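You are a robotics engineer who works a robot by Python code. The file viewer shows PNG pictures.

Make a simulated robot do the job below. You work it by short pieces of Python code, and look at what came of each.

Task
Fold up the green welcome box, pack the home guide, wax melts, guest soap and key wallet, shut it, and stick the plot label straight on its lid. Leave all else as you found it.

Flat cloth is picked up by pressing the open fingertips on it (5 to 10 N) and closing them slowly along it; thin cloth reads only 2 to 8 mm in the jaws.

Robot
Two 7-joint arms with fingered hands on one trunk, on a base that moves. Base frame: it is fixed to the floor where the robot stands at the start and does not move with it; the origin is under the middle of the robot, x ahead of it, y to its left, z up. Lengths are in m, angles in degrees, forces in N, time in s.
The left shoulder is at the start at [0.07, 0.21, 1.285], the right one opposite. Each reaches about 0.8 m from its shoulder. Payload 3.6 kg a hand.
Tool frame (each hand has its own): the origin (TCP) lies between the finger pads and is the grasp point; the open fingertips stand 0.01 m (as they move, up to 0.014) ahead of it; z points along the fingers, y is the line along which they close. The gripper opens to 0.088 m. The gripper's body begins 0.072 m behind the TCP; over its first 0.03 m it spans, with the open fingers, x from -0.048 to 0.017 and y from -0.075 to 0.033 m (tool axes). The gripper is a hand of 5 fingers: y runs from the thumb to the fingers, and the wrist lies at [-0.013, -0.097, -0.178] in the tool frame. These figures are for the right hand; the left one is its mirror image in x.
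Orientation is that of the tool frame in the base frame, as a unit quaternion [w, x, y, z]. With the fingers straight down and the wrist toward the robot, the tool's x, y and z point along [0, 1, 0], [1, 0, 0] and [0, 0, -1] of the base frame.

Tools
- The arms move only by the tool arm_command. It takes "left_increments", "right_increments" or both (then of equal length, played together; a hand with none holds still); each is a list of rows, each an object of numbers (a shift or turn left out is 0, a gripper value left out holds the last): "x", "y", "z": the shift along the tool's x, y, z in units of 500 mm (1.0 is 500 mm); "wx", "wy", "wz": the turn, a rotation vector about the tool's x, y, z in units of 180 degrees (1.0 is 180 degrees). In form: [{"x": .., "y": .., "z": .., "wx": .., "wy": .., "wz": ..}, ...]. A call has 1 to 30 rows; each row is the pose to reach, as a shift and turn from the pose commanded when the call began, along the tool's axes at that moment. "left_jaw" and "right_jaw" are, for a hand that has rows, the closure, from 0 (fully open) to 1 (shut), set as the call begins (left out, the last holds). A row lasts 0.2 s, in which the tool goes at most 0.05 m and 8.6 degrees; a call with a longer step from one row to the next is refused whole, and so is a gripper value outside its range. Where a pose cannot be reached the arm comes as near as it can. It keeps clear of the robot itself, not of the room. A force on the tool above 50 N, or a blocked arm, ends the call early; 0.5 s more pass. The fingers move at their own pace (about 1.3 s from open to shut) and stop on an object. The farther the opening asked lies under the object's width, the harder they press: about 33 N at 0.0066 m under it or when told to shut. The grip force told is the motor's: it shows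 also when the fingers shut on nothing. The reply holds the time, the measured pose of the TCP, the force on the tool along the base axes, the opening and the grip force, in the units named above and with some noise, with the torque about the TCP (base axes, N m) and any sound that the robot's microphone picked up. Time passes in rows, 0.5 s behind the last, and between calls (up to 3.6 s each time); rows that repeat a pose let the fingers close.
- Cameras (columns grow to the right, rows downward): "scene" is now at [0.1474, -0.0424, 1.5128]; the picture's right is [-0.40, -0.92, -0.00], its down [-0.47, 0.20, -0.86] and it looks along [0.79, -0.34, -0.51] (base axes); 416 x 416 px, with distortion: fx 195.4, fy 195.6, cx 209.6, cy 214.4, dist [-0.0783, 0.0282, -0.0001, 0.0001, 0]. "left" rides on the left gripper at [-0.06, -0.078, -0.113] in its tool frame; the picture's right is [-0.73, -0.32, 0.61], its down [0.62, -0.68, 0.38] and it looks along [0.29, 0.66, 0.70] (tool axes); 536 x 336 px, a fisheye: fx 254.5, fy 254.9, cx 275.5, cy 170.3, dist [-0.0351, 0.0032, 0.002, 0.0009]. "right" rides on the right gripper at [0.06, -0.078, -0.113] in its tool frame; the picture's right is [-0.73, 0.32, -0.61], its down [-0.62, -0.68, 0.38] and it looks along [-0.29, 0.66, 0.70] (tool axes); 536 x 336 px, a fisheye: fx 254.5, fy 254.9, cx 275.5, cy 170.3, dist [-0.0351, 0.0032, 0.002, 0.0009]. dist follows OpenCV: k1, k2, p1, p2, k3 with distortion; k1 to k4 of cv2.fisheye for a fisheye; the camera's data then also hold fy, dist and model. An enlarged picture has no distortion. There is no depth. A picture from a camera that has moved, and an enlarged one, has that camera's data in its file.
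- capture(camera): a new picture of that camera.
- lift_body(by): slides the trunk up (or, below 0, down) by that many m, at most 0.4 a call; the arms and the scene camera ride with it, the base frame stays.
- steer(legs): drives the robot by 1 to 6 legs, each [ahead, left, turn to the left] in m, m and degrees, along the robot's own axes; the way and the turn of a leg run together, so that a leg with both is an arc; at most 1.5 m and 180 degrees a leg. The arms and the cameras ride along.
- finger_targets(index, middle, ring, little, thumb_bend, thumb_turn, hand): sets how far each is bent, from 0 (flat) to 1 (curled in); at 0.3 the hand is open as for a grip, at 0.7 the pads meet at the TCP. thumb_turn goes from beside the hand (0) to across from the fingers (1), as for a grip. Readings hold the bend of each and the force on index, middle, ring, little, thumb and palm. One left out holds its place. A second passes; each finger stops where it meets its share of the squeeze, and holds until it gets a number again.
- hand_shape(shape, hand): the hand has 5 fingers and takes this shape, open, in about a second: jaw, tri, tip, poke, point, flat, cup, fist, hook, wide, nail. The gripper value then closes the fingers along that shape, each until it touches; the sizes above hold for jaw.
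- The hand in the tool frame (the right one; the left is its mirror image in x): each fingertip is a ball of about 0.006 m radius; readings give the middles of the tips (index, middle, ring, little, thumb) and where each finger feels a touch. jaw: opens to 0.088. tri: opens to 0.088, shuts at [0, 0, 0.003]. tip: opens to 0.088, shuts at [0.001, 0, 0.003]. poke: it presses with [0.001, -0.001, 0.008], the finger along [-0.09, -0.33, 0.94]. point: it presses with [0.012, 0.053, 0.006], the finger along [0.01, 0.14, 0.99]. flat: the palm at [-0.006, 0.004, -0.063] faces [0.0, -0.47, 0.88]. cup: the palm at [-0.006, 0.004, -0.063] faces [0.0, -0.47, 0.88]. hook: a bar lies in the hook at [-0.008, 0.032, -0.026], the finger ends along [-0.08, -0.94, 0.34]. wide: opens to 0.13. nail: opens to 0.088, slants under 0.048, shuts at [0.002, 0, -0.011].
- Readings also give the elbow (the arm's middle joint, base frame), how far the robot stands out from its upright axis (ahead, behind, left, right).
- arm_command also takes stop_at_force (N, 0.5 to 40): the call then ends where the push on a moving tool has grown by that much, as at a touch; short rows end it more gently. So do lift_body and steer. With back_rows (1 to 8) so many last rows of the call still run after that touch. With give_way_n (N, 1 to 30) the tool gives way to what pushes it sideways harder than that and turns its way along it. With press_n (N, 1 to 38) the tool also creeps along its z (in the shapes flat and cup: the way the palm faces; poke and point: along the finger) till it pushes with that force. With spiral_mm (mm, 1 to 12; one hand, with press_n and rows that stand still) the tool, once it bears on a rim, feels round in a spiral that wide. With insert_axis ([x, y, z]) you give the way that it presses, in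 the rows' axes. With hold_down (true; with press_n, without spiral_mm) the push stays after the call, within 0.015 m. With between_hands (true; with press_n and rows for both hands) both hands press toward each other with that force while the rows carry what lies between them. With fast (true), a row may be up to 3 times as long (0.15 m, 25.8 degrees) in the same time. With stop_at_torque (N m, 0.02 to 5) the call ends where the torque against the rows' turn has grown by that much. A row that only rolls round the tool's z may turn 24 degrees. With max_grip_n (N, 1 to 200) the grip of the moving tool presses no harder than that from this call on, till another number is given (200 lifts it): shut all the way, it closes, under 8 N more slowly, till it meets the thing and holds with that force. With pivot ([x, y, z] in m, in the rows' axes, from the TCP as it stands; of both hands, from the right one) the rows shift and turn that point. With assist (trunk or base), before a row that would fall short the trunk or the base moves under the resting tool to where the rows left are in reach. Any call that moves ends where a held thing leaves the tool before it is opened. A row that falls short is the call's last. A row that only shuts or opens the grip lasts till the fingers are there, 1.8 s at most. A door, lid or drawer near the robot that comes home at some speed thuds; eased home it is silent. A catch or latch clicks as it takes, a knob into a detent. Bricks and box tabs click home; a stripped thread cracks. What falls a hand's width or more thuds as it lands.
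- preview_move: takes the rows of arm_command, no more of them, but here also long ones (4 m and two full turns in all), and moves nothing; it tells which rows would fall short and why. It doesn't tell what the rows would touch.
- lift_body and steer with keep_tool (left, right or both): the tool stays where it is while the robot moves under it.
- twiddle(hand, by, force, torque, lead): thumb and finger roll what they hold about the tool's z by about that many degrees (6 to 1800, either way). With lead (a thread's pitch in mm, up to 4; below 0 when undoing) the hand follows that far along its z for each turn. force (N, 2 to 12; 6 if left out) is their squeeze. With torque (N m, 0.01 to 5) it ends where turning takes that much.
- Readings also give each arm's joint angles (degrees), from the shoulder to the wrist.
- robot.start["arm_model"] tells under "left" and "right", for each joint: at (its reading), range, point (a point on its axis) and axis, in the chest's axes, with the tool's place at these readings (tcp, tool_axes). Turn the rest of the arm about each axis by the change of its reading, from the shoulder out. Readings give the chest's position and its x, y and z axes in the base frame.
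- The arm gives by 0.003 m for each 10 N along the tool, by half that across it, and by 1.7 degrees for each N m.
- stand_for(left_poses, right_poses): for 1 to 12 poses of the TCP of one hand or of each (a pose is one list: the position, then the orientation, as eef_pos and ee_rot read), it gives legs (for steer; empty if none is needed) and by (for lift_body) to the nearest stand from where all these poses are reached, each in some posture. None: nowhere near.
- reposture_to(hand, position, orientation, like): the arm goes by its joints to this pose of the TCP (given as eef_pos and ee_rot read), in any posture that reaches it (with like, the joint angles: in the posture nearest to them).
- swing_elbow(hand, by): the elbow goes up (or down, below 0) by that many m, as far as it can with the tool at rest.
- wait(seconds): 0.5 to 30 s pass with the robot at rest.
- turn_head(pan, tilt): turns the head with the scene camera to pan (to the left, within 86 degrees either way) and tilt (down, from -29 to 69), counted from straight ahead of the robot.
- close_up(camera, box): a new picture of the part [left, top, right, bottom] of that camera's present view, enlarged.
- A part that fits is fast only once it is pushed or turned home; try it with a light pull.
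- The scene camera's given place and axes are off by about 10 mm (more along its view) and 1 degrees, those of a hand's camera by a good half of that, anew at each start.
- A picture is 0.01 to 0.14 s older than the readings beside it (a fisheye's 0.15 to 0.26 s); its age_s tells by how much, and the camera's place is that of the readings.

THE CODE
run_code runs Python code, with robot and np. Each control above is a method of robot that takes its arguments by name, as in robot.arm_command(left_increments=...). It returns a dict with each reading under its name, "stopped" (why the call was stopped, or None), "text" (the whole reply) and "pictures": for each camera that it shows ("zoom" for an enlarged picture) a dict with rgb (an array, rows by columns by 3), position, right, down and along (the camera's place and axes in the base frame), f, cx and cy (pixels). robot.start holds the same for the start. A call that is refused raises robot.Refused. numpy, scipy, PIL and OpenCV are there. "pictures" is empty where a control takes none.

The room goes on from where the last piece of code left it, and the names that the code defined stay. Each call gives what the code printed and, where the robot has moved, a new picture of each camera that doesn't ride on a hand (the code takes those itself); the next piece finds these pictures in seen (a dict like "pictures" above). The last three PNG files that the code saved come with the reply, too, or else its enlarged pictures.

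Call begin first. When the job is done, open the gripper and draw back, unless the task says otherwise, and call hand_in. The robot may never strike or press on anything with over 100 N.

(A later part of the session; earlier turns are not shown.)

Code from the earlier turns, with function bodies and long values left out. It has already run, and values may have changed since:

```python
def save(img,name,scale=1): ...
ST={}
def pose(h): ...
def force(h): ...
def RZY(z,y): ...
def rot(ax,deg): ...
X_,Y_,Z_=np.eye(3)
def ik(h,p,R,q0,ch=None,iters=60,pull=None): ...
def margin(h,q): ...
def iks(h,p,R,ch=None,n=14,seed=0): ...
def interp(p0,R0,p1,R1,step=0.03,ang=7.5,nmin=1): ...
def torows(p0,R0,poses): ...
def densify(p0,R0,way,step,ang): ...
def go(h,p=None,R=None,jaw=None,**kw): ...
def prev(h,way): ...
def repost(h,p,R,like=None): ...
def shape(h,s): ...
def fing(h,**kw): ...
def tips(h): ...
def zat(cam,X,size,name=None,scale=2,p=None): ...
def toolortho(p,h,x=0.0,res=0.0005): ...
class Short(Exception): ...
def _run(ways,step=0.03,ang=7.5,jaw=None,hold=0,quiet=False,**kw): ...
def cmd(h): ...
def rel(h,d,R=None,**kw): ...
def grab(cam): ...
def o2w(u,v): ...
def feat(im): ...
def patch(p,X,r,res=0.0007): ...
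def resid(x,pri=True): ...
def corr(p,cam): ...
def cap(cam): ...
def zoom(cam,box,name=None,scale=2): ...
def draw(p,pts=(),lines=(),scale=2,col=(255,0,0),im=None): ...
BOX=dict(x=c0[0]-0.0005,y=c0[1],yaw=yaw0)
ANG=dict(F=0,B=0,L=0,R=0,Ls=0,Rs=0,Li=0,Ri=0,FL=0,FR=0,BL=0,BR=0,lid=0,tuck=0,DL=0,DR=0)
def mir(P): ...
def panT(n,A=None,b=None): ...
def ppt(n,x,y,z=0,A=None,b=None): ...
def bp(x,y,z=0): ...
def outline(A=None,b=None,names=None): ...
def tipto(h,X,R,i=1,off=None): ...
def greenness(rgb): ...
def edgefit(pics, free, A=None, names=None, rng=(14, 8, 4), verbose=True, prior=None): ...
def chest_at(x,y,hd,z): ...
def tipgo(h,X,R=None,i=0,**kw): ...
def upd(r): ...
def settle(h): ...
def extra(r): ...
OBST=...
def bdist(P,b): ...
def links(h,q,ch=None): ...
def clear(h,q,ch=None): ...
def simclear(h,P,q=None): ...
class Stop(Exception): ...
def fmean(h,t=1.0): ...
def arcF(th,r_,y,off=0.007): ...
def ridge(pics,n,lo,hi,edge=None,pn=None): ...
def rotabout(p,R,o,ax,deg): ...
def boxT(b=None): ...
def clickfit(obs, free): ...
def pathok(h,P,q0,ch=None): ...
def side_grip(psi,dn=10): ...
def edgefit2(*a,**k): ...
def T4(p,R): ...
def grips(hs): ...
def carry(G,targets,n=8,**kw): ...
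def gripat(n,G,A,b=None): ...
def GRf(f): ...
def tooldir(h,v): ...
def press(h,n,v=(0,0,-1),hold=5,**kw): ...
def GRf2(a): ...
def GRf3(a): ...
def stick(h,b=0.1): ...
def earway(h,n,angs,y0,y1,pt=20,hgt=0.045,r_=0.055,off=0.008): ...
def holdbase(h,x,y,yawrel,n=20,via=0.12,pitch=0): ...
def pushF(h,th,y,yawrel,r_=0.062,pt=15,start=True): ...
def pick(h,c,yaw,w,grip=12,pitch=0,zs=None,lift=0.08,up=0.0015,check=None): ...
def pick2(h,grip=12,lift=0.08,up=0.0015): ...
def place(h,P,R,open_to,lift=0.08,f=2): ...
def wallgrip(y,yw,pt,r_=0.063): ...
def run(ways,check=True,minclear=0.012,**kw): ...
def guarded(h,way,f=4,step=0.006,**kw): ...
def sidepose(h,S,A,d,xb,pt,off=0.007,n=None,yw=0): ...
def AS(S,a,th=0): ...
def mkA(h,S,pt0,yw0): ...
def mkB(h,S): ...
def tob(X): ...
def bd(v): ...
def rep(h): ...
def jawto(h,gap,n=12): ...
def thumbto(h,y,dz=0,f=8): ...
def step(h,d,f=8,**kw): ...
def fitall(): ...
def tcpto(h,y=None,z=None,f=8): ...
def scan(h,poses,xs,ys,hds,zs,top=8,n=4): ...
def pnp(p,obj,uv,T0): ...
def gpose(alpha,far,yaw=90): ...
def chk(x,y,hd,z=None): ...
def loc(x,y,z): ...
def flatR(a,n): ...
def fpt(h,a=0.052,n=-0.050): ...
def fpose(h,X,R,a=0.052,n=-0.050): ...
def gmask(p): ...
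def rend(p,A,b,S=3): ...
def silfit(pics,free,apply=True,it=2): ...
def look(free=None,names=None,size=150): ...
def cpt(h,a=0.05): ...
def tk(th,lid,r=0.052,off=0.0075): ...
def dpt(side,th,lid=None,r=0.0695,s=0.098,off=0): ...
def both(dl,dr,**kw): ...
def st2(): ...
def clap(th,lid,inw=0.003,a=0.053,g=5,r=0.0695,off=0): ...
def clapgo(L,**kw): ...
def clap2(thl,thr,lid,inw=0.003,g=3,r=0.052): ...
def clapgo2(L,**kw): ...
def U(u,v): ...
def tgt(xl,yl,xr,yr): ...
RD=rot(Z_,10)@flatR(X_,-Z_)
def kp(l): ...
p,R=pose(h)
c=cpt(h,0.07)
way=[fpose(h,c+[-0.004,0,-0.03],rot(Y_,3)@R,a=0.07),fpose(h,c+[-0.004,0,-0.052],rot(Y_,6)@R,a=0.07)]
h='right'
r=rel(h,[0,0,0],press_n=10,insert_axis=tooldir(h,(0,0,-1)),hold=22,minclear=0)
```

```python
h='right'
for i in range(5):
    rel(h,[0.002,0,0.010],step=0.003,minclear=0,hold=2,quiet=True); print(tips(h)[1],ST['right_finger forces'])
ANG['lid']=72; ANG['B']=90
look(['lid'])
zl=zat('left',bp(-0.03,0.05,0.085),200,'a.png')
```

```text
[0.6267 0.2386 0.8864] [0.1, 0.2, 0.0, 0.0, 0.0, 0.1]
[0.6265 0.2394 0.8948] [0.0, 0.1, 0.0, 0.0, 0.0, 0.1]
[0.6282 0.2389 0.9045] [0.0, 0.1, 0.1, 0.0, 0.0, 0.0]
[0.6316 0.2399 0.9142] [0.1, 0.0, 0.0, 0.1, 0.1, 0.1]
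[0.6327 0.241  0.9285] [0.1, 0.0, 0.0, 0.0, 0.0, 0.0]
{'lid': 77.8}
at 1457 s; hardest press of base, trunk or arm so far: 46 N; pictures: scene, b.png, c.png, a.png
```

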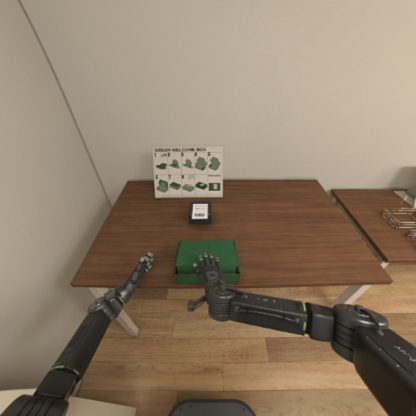

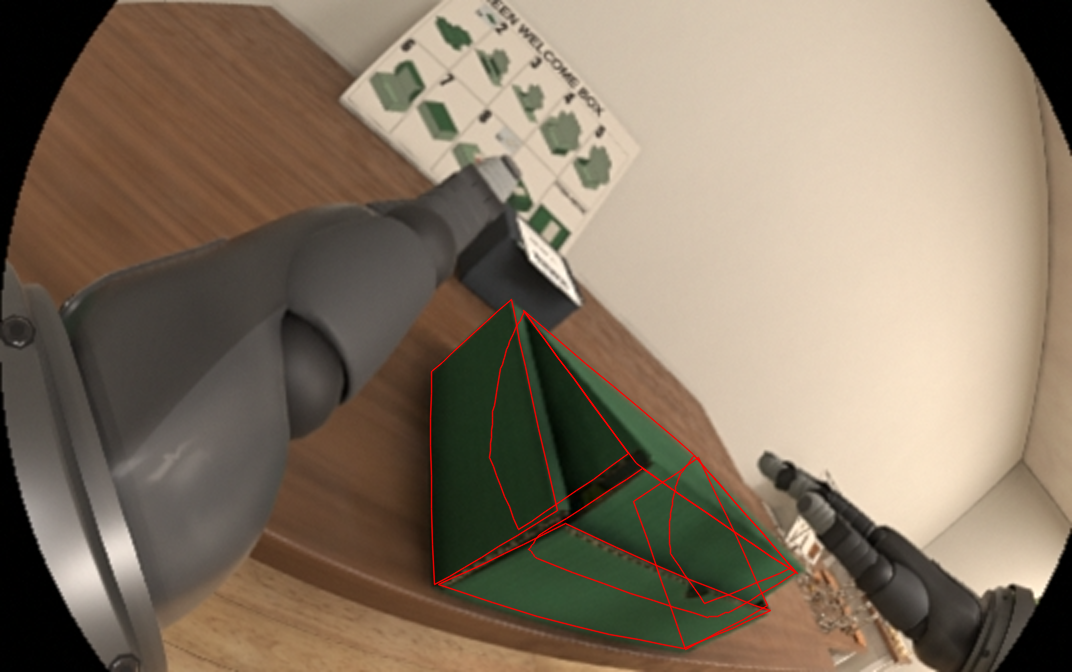

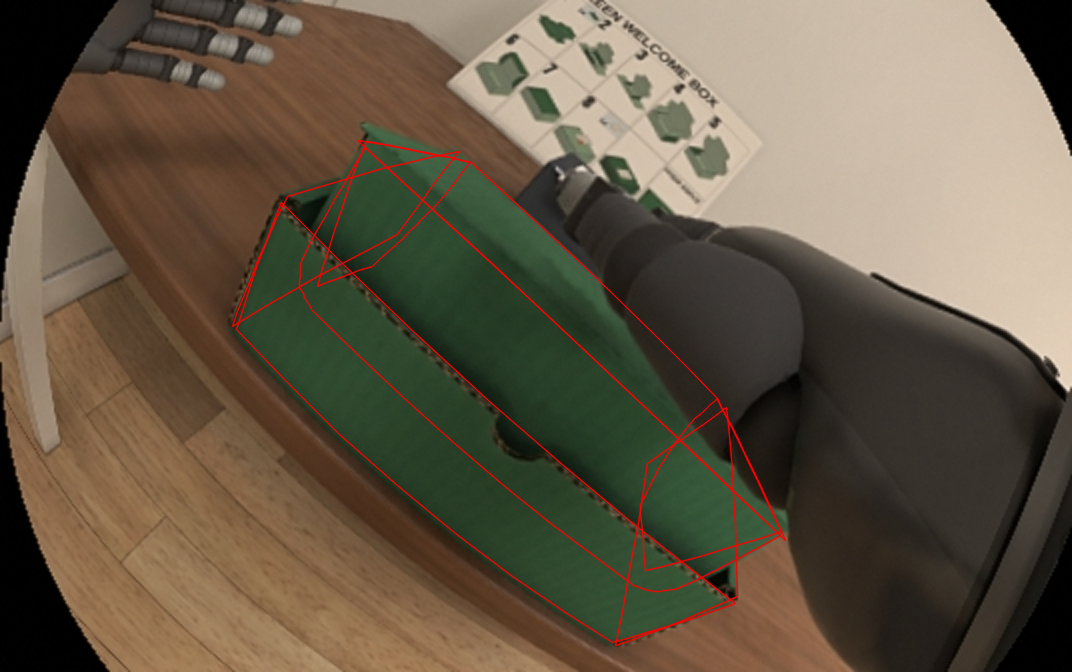

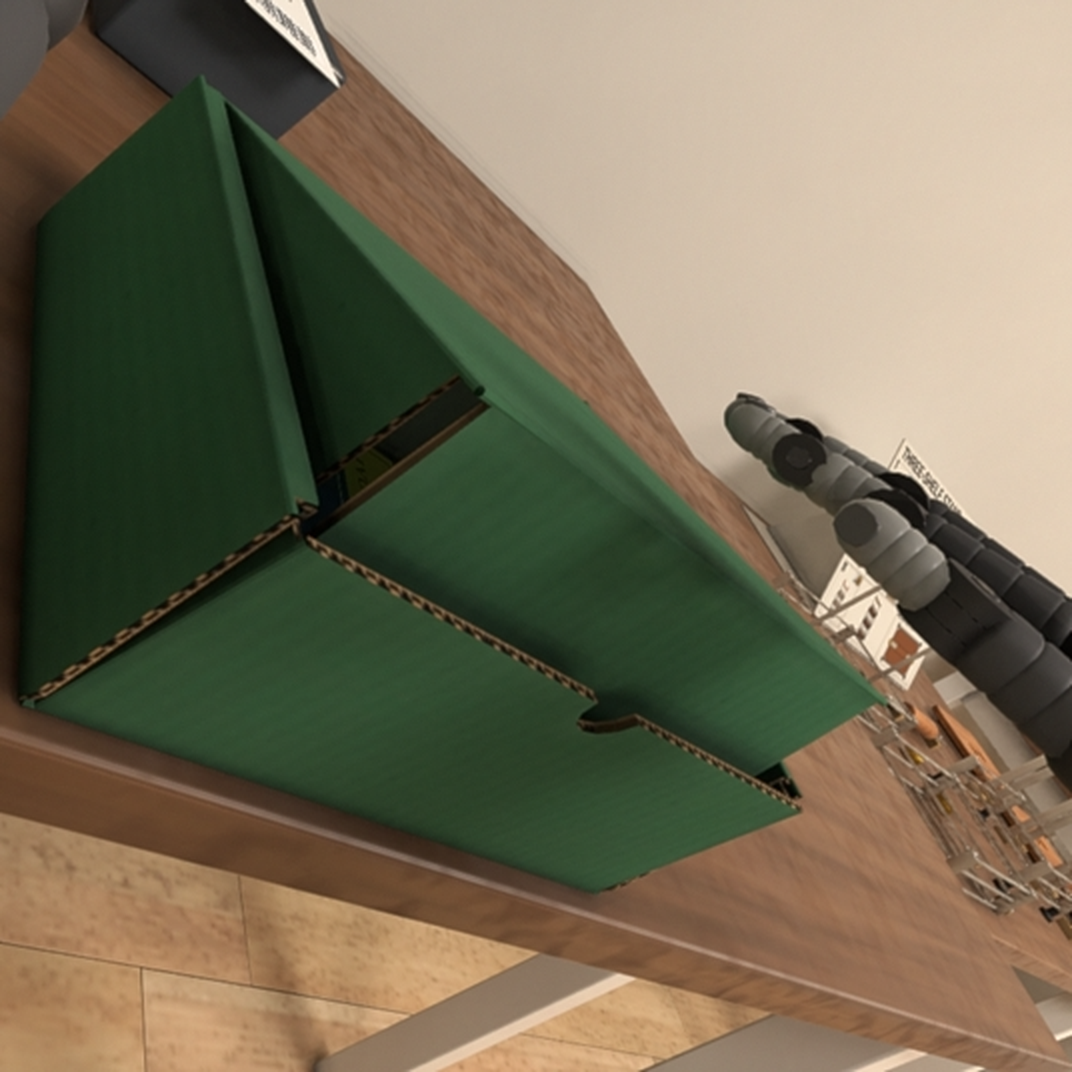

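```python
h='right'
def lidangle():
    pl=cap('left'); pr=cap('right'); silfit([pl,pr],['lid']); return ANG['lid']+ANG['B']-90
def shut(n=5,t=60):
    p,R=pose(h); tm=np.array(ST['right_fingertips'][1])
    guarded(h,[(np.array([0.628,0.238,0.872])-R@tm,R)],f=5,step=0.004,minclear=0,quiet=True)
    rel(h,[0,0,-0.016],step=0.0015,stop_at_force=3,minclear=0,quiet=True)
    press(h,n,minclear=0)
    for i in range(int(np.ceil(t/30))):
        r=upd(robot.wait(seconds=min(30,t))); print(extra(r),force(h),tips(h)[1])
shut(5,60)
rel(h,[0,0,0.02],step=0.002,minclear=0,hold=2); rel(h,[0,0,0.035],step=0.004,minclear=0,hold=5)
zl=zat('left',bp(-0.03,0.05,0.085),200,'a.png')
upd(robot.wait(seconds=30))
zl=zat('left',bp(-0.03,0.05,0.085),200,'b.png')
```

```text
> ["stopped in row 8 (right hand): the force on the tool changed by as much as was asked; the commanded pose now lies on the row's line, as far along as the tool got"]
right at [0.5499 0.2319 0.821 ] err [ 0.6 -1.5 -0.9] ang 0.3 F [ 0.8 -0.4  3.9] gap 0.0 q [36, 18, -85, 84, -19, -55, 89] ff [0.1, 3.2, 1.2, 0.0, 0.0, 0.0] 
[] [-1.3179 -0.6189  3.7   ] [0.6277 0.2361 0.8635]
[] [0.0946 0.3479 4.7   ] [0.6296 0.2358 0.8616]
right at [0.5479 0.2331 0.8362] err [-2.2  0.4 -2.3] ang 0.7 F [0.  0.1 0.8] gap 0.0 q [37, 20, -84, 88, -17, -58, 87] ff [0.0, 0.4, 0.1, 0.0, 0.1, 0.0] 
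right at [0.5493 0.2337 0.8714] err [1.4 0.5 0.2] ang 0.0 F [-0.2  0.6 -0.6] gap 0.0 q [39, 21, -82, 94, -13, -62, 83] ff [0.0, 0.1, 0.0, 0.1, 0.0, 0.1]
at 1560 s; hardest press of base, trunk or arm so far: 46 N; pictures: scene, a.png, b.png
```

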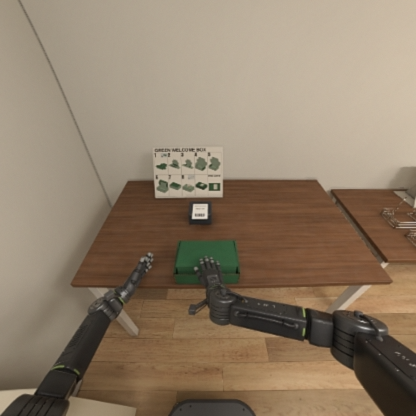

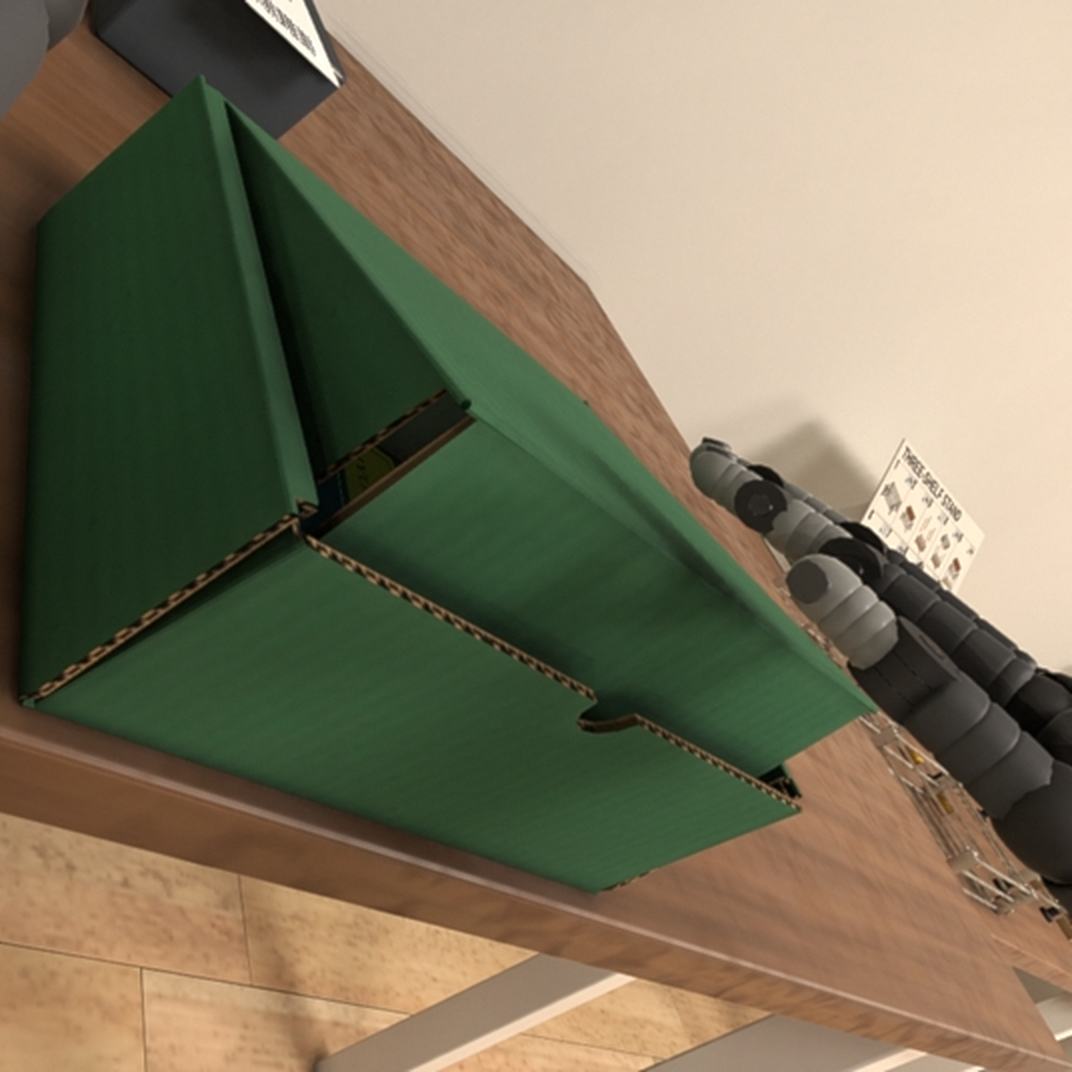

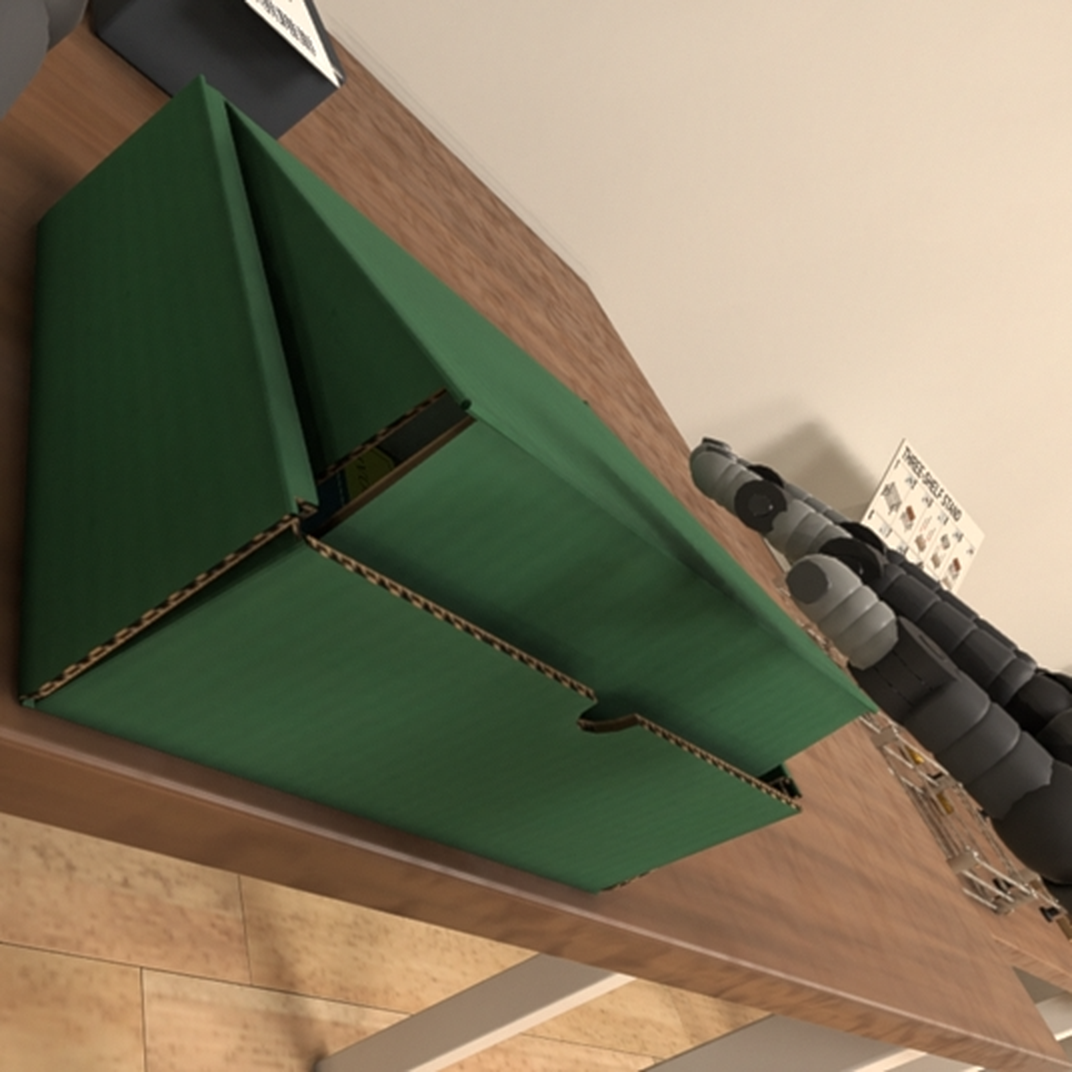

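```python
ANG['B']=90; ANG['lid']=77
def lp(h,lid,s=0.125,r=0.012,out=0.0):
    return dpt(h,99,lid,r=r,s=s,off=0.0075)+[0,out*(1 if h=='left' else -1),0]
def RC(h,pit=45,g=20):
    sg=1 if h=='right' else -1; p=np.radians(pit); g=np.radians(g)
    return flatR(np.cos(g)*np.array([np.cos(p),0,-np.sin(p)])+np.sin(g)*sg*Y_,sg*Y_)
def tp(h,X,R): return fpose(h,X,R,a=0.0706,n=-0.056)
for h in('left','right'):
    print(h,lp(h,77),lp(h,0))
    scan(h,[tp(h,lp(h,77),RC(h)),tp(h,lp(h,40),RC(h,35)),tp(h,lp(h,0),RC(h,20))],[0.05,0.12,0.2],[0.217],[0],[1.3],top=3,n=6)
```

```text
left [0.6352 0.353  0.8749] [0.7469 0.3531 0.9845]
(37.3, (0.05, 0.217, 0, 1.3), 37, 0.126, [49, 50, -84, 89, 127, -10, 56])
(35.2, (0.12, 0.217, 0, 1.3), 35, 0.117, [46, 58, -90, 104, -117, 2, -62])
(20.9, (0.2, 0.217, 0, 1.3), 21, 0.121, [9, 62, -55, 117, -129, 10, -65])
right [0.6354 0.113  0.8749] [0.7471 0.113  0.9845]
(50.0, (0.05, 0.217, 0, 1.3), 50, 0.125, [38, 45, -68, 90, 91, -17, 84])
(34.5, (0.12, 0.217, 0, 1.3), 34, 0.126, [28, 52, -65, 105, 63, -14, 109])
(20.1, (0.2, 0.217, 0, 1.3), 20, 0.123, [18, 59, -66, 118, 19, -12, 148])
at 1560 s; hardest press of base, trunk or arm so far: 46 N; pictures: none, as the robot has not moved
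```

```python
OBST['box']=([0.59,0.105,0.78],[0.765,0.361,0.86])
W={h:[tp(h,lp(h,77,out=0.06)+[-0.01,0,0.06],RC(h)),tp(h,lp(h,77,out=0.015),RC(h))] for h in('left','right')}
W['right'].insert(0,fpose('right',[0.62,0.16,0.97],rot(Y_,20)@RD))
run({'right':W['right']},step=0.015,minclear=0.005,hold=1); run({'left':W['left']},step=0.015,minclear=0.005,hold=1)
print(tips('left'),tips('right'))
look(['x','y','lid'])
```

```text
right at [0.5799 0.1266 0.9404] err [-1.4  0.2 -1.3] ang 0.2 F [-0.7 -0.3 -0.2] gap 0.0 q [30, 44, -57, 90, 91, -23, 78] ff [0.0, 0.0, 0.0, 0.0, 0.0, 0.1] 
left at [0.5832 0.3391 0.9399] err [ 2.  -0.4 -1.8] ang 0.5 F [-0.1 -0.9  0. ] gap 0.0002 q [38, 50, -69, 88, 115, -16, 61] ff [0.0, 0.0, 0.0, 0.0, 0.1, 0.0] 
[[0.6444 0.372  0.893 ]
 [0.6377 0.3677 0.8725]
 [0.6185 0.3706 0.8652]
 [0.5914 0.3778 0.866 ]
 [0.636  0.3845 0.9349]] [[0.6418 0.0951 0.8931]
 [0.6341 0.0975 0.8742]
 [0.6164 0.0947 0.8649]
 [0.5888 0.0863 0.8663]
 [0.6326 0.0813 0.9363]]
{'x': 676.4, 'y': 232.1, 'lid': 76.3}
at 1570 s; hardest press of base, trunk or arm so far: 46 N; pictures: scene, a.png, b.png, c.png
```

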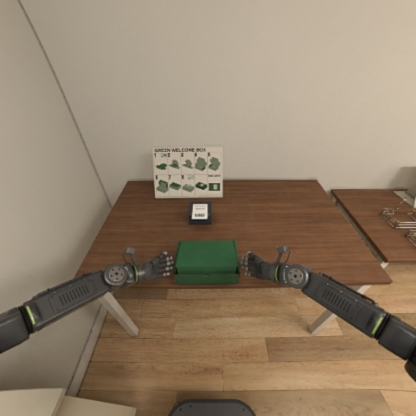

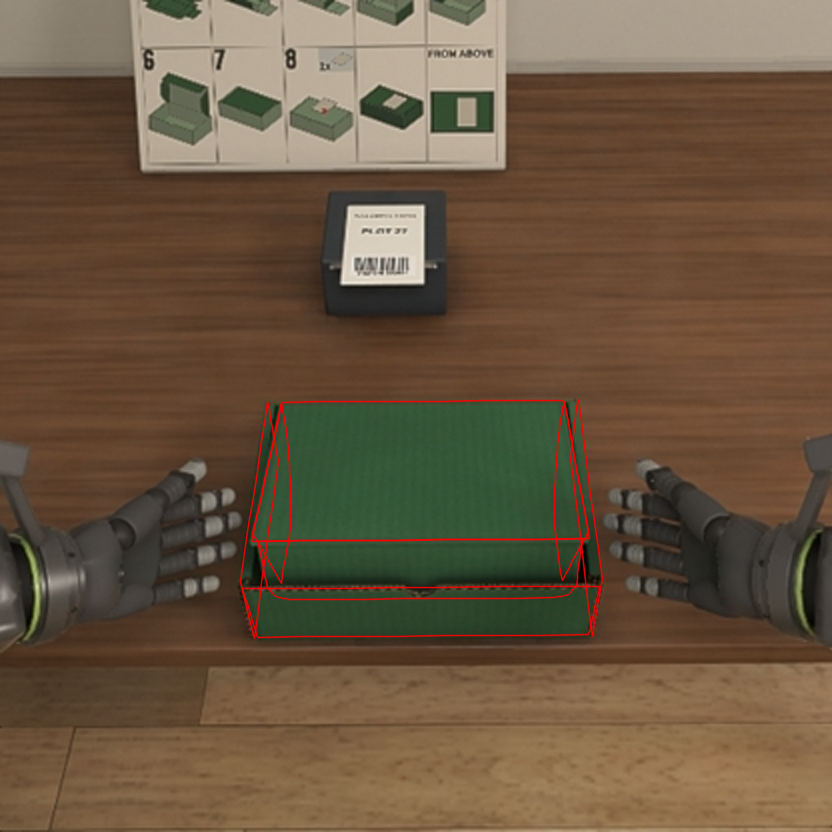

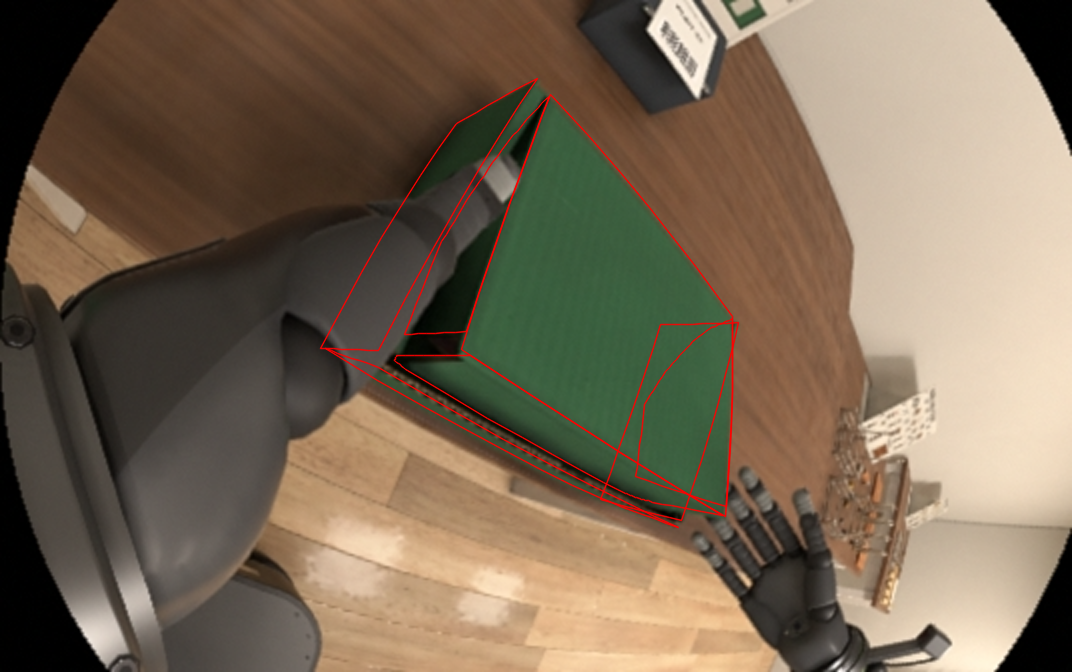

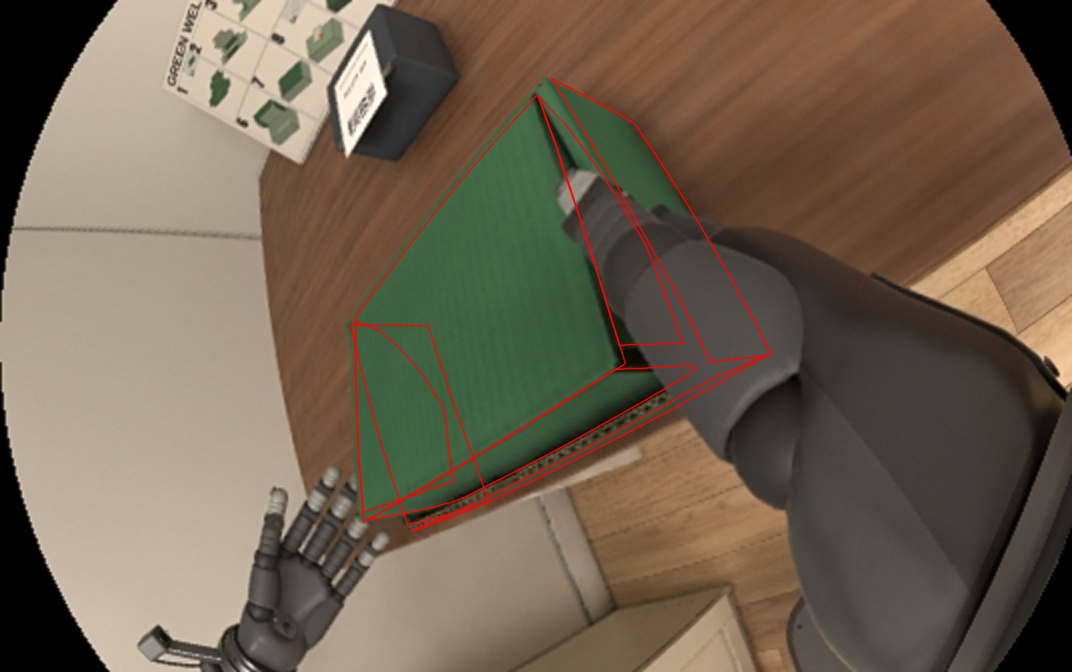

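```python
BOX['x']=0.677; BOX['y']=0.2325; ANG['lid']=76.5
OBST.pop('box')
def lift_to(L,out,**kw):
    W={h:[tp(h,lp(h,l,r=0.0085,out=out),RC(h,pit)) for l,pit in L] for h in('left','right')}
    run(W,**{'step':0.003,'minclear':0,'quiet':True,**kw})
    for h in('left','right'): print('  ',h,tips(h)[1],force(h).round(1),ST[h+'_finger forces'][:4])
lift_to([(76.5,45)],0.012); lift_to([(76.5,45)],0.0); lift_to([(76.5,45)],-0.004,hold=1)
if ST['left_finger forces'][1]+ST['right_finger forces'][1]<5: lift_to([(76.5,45)],-0.006,hold=1)
lift_to([(70,44),(62,42)],-0.006)
ANG['lid']=62
look(['x','lid'])
```

```text
left [0.6348 0.365  0.8757] [-0.3  0.1  0.3] [0.0, 0.0, 0.0, 0.0]
   right [0.6345 0.0994 0.8786] [ 1.  -0.6  0.4] [0.0, 0.0, 0.0, 0.0]
   left [0.6345 0.3523 0.8812] [-0.   1.4 -0.7] [0.1, 1.3, 0.0, 0.0]
   right [0.6344 0.1112 0.8808] [ 0.1 -0.2  0.4] [0.0, 0.0, 0.0, 0.1]
   left [0.6353 0.3509 0.8795] [-0.1  1.2  0.8] [0.0, 0.8, 0.0, 0.0]
   right [0.6354 0.1118 0.8789] [ 0.4 -1.2 -0.5] [0.1, 1.2, 0.1, 0.0]
   left [0.6362 0.3506 0.8774] [0.3 3.  0.9] [0.0, 2.1, 0.0, 0.1]
   right [0.6366 0.1142 0.8774] [-0.7 -3.4  0.3] [0.0, 3.0, 0.0, 0.0]
   left [0.645  0.3474 0.9096] [-0.8  2.4 -0.2] [0.1, 3.1, 0.1, 0.1]
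   right [0.6427 0.1157 0.9075] [-0.4 -4.1  0. ] [0.0, 3.4, 0.0, 0.0]
{'x': 676.7, 'lid': 61.3}
at 1578 s; hardest press of base, trunk or arm so far: 46 N; pictures: scene, a.png, b.png, c.png
```

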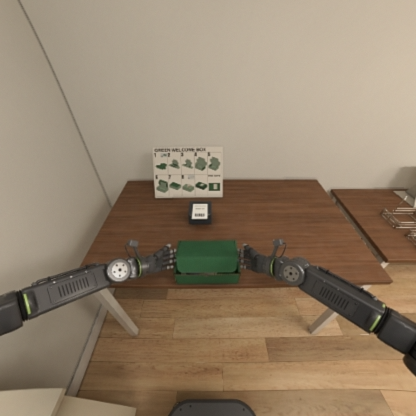

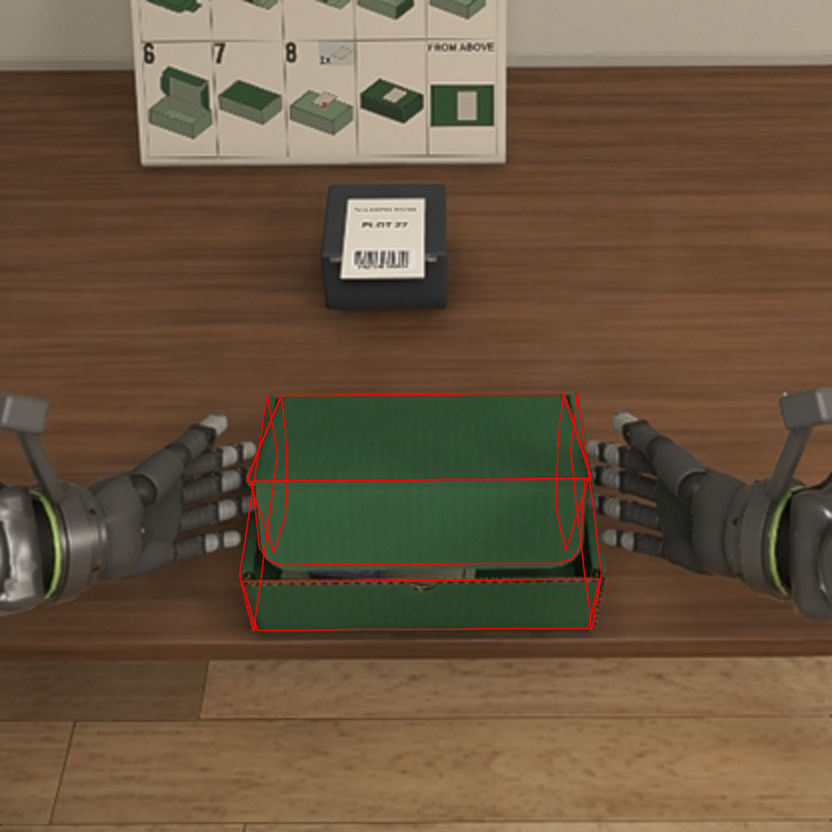

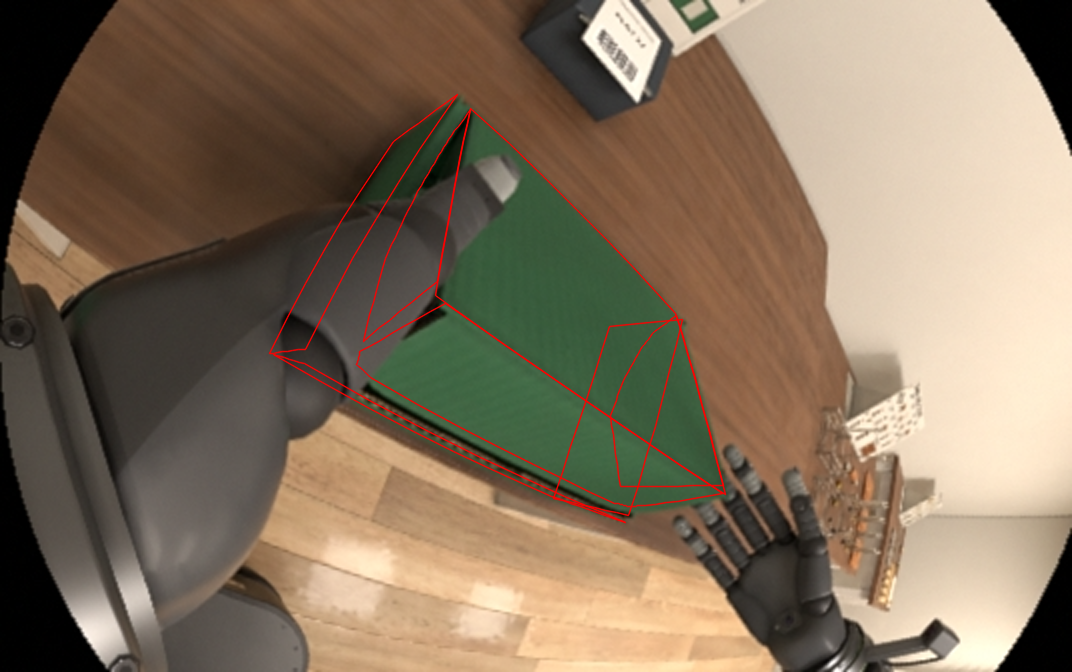

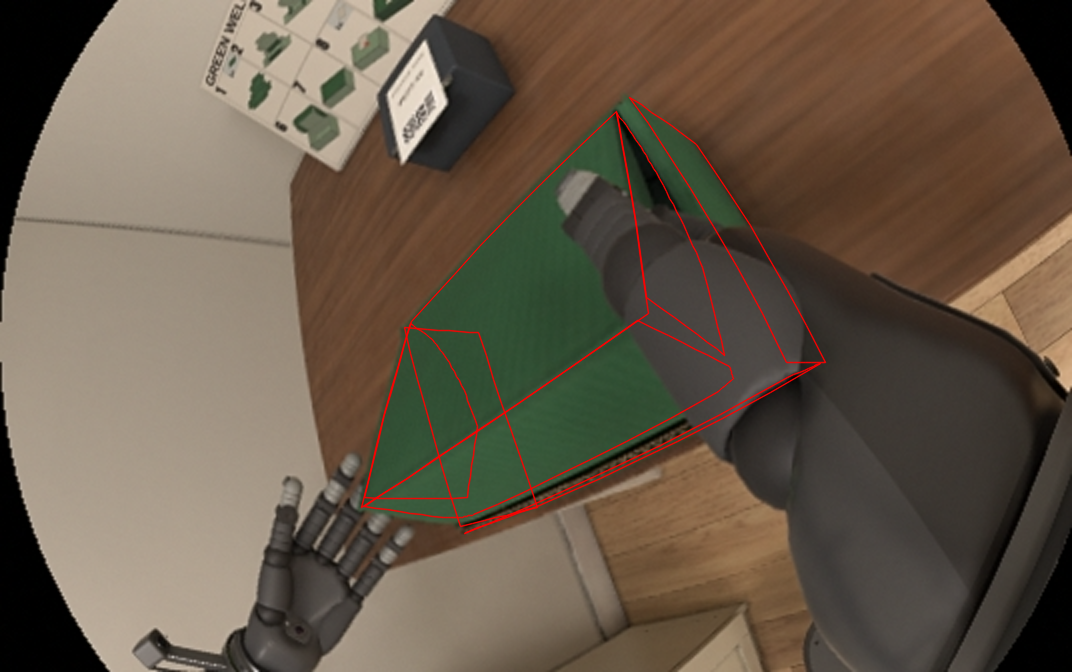

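```python
lift_to([(52,39),(42,36),(32,32),(22,28)],-0.0065)
ANG['lid']=24; silfit([cap('left'),cap('right'),zat('scene',bp(0.02,0,0.13),150)],['x','lid'])
lift_to([(12,25),(2,22)],-0.0065,hold=2)
ANG['lid']=5; silfit([cap('left'),cap('right'),zat('scene',bp(0.02,0,0.13),150)],['x','lid'])
lift_to([(8,24),(16,26)],-0.006)
lift_to([(16,26)],0.02,hold=2); lift_to([(25,26)],0.06,step=0.008,hold=2)
ANG['lid']=25
look(['x','y','yaw','lid'])
```

```text
left [0.7041 0.3499 0.971 ] [-0.4  4.4 -2.5] [1.7, 2.4, 0.0, 0.0]
   right [0.7038 0.1175 0.9713] [ 0.  -4.1 -0.3] [1.4, 2.5, 0.0, 0.1]
{'x': 683.9, 'lid': 23.4}
   left [0.7532 0.3487 0.982 ] [-0.5  3.5 -1.7] [0.1, 3.1, 0.1, 0.0]
   right [0.7521 0.1176 0.9831] [ 0.1 -3.6 -0.9] [1.1, 2.1, 0.1, 0.1]
{'x': 710.5, 'lid': 9.9}
   left [0.7511 0.3469 0.9771] [-0.8  3.4  0.8] [0.0, 3.0, 0.1, 0.1]
   right [0.7483 0.1201 0.9771] [ 0.1 -3.2  1.8] [0.1, 3.0, 0.0, 0.1]
   left [0.7473 0.372  0.9771] [ 0.1 -0.1  1.1] [0.0, 0.1, 0.0, 0.0]
   right [0.7479 0.0925 0.9775] [-1.3 -0.1  0.7] [0.1, 0.1, 0.0, 0.0]
   left [0.7305 0.4129 0.9714] [-0.5  0.3 -0.1] [0.0, 0.0, 0.0, 0.0]
   right [0.7307 0.0527 0.9706] [ 0.5 -0.2  0.4] [0.0, 0.0, 0.0, 0.0]
{'x': 714.7, 'y': 230.3, 'yaw': 0.9, 'lid': 23.1}
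at 1595 s; hardest press of base, trunk or arm so far: 46 N; pictures: scene, a.png, b.png, c.png
```

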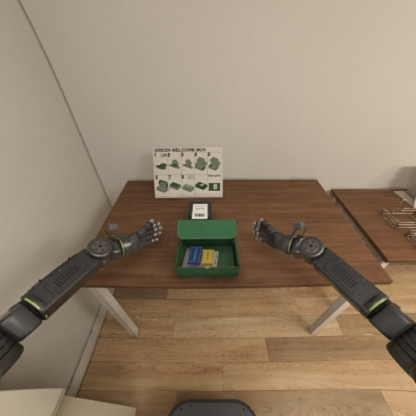

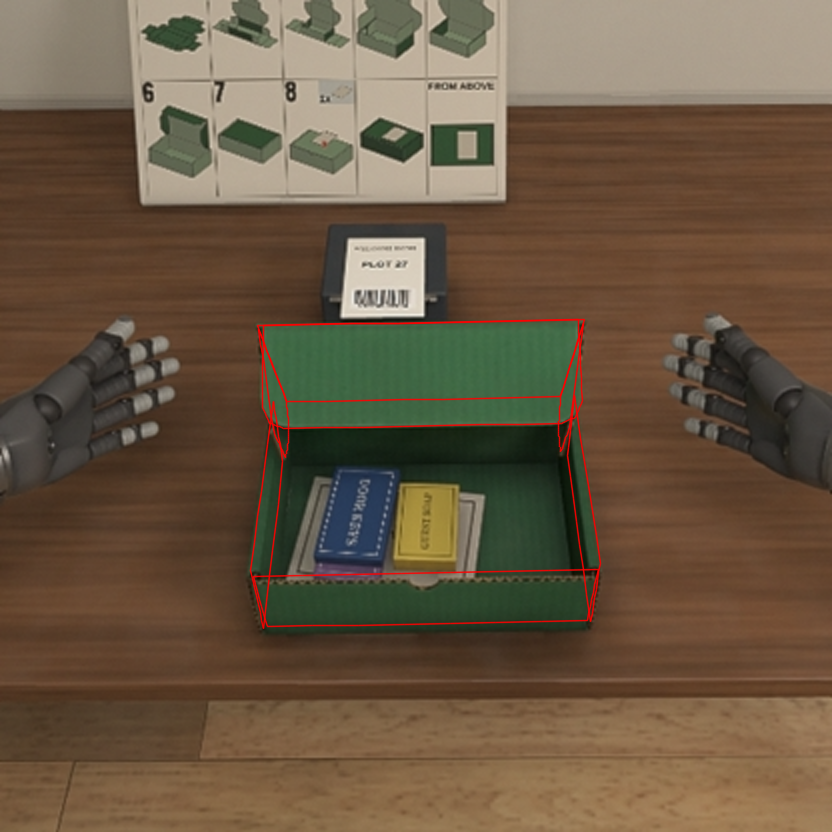

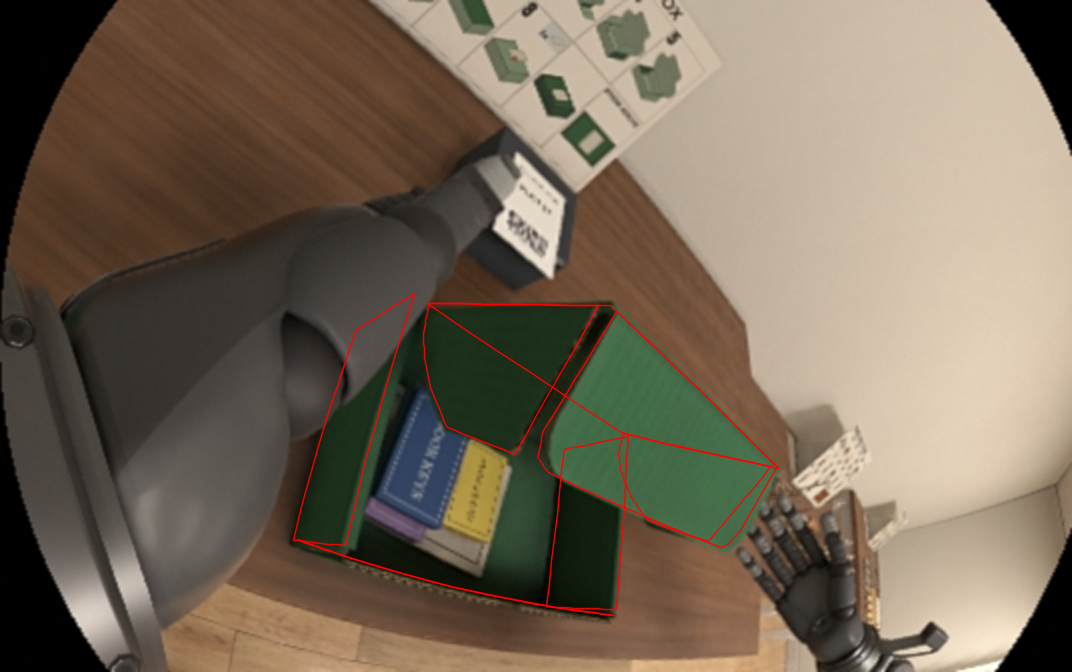

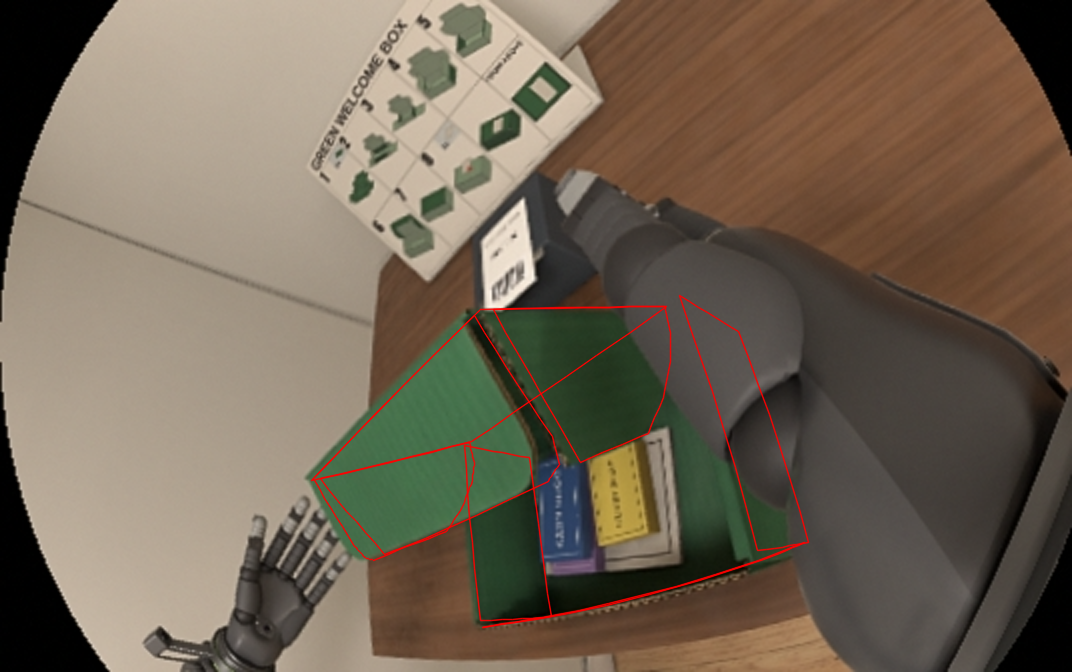

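```python
z=zat('scene',bp(0.02,0,0.13),150); pl=cap('left'); pr=cap('right')
ANG['tuck']=97; ANG['B']=88; ANG['lid']=25
silfit([z,pl,pr],['x','y','yaw','lid','tuck','B','F'])
L=outline(ANG,BOX,['F','L','R','lid','tuck','DL','DR'])
save(draw(pl,lines=L),'b.png'); save(draw(pr,lines=L),'c.png')
K=ppt('lid',0.319,-0.03,-0.0015); print(K)
for yw,pit in[(10,45),(25,45),(25,38)]:
    R=rot(Y_,pit)@rot(Z_,yw)@flatR(X_,-Z_)
    print(yw,pit); scan('right',[fpose('right',K,R,a=0.058),fpose('right',K+[0,0,0.03],R,a=0.058)],[0.05,0.12],[0.217],[0],[1.3,1.38],top=3,n=6)
def tki(th,r=0.056,y=0.03):
    A=dict(ANG); A['tuck']=th; return ppt('tuck',0.319+r,y,0.0075,A)
for yw in(0,-15):
    RU=rot(Z_,yw)@flatR(X_,Z_)
    print('L',yw); scan('left',[tp('left',tki(96)+[0,0,-0.03],RU),tp('left',tki(70),RU),tp('left',tki(40),RU)],[0.05,0.12],[0.217],[0],[1.3,1.38],top=3,n=8)
```

```text
{'x': 714.3, 'y': 230.0, 'yaw': 0.6, 'lid': 23.9, 'tuck': 96.7, 'B': 89.3, 'F': 96.9}
[0.7349 0.2002 1.0072]
10 45
(18.1, (0.05, 0.217, 0, 1.38), 18, 0.262, [68, 12, -84, 58, 63, -59, 43])
(12.6, (0.12, 0.217, 0, 1.38), 13, 0.263, [65, 22, -85, 82, 54, -65, 59])
(10.3, (0.05, 0.217, 0, 1.3), 10, 0.265, [76, 16, -83, 66, 67, -68, 46])
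25 45
(22.6, (0.05, 0.217, 0, 1.38), 23, 0.257, [62, 16, -72, 56, 72, -55, 19])
(21.7, (0.12, 0.217, 0, 1.38), 22, 0.252, [58, 27, -76, 81, 64, -56, 36])
(15.6, (0.05, 0.217, 0, 1.3), 16, 0.251, [69, 20, -73, 65, 75, -62, 26])
25 38
(29.1, (0.05, 0.217, 0, 1.38), 29, 0.251, [60, 20, -74, 63, 65, -49, 24])
(26.1, (0.12, 0.217, 0, 1.38), 26, 0.248, [55, 29, -76, 86, 54, -51, 41])
(21.8, (0.05, 0.217, 0, 1.3), 22, 0.244, [67, 24, -75, 73, 68, -56, 30])
L 0
(24.8, (0.12, 0.217, 0, 1.3), 25, 0.117, [5, 3, -42, 72, 50, 56, 132])
(22.4, (0.05, 0.217, 0, 1.3), 22, 0.118, [17, -1, -41, 56, 51, 57, 139])
(10.6, (0.12, 0.217, 0, 1.38), 11, 0.114, [11, -6, -35, 39, 35, 70, 151])
L -15
(29.4, (0.12, 0.217, 0, 1.3), 29, 0.113, [9, 17, -50, 77, -128, -52, -35])
(28.5, (0.05, 0.217, 0, 1.3), 29, 0.113, [21, 12, -52, 61, -127, -52, -28])
(8.6, (0.12, 0.217, 0, 1.38), 9, 0.113, [11, 5, -43, 47, 32, 64, 163])
at 1595 s; hardest press of base, trunk or arm so far: 46 N; pictures: b.png, c.png
```

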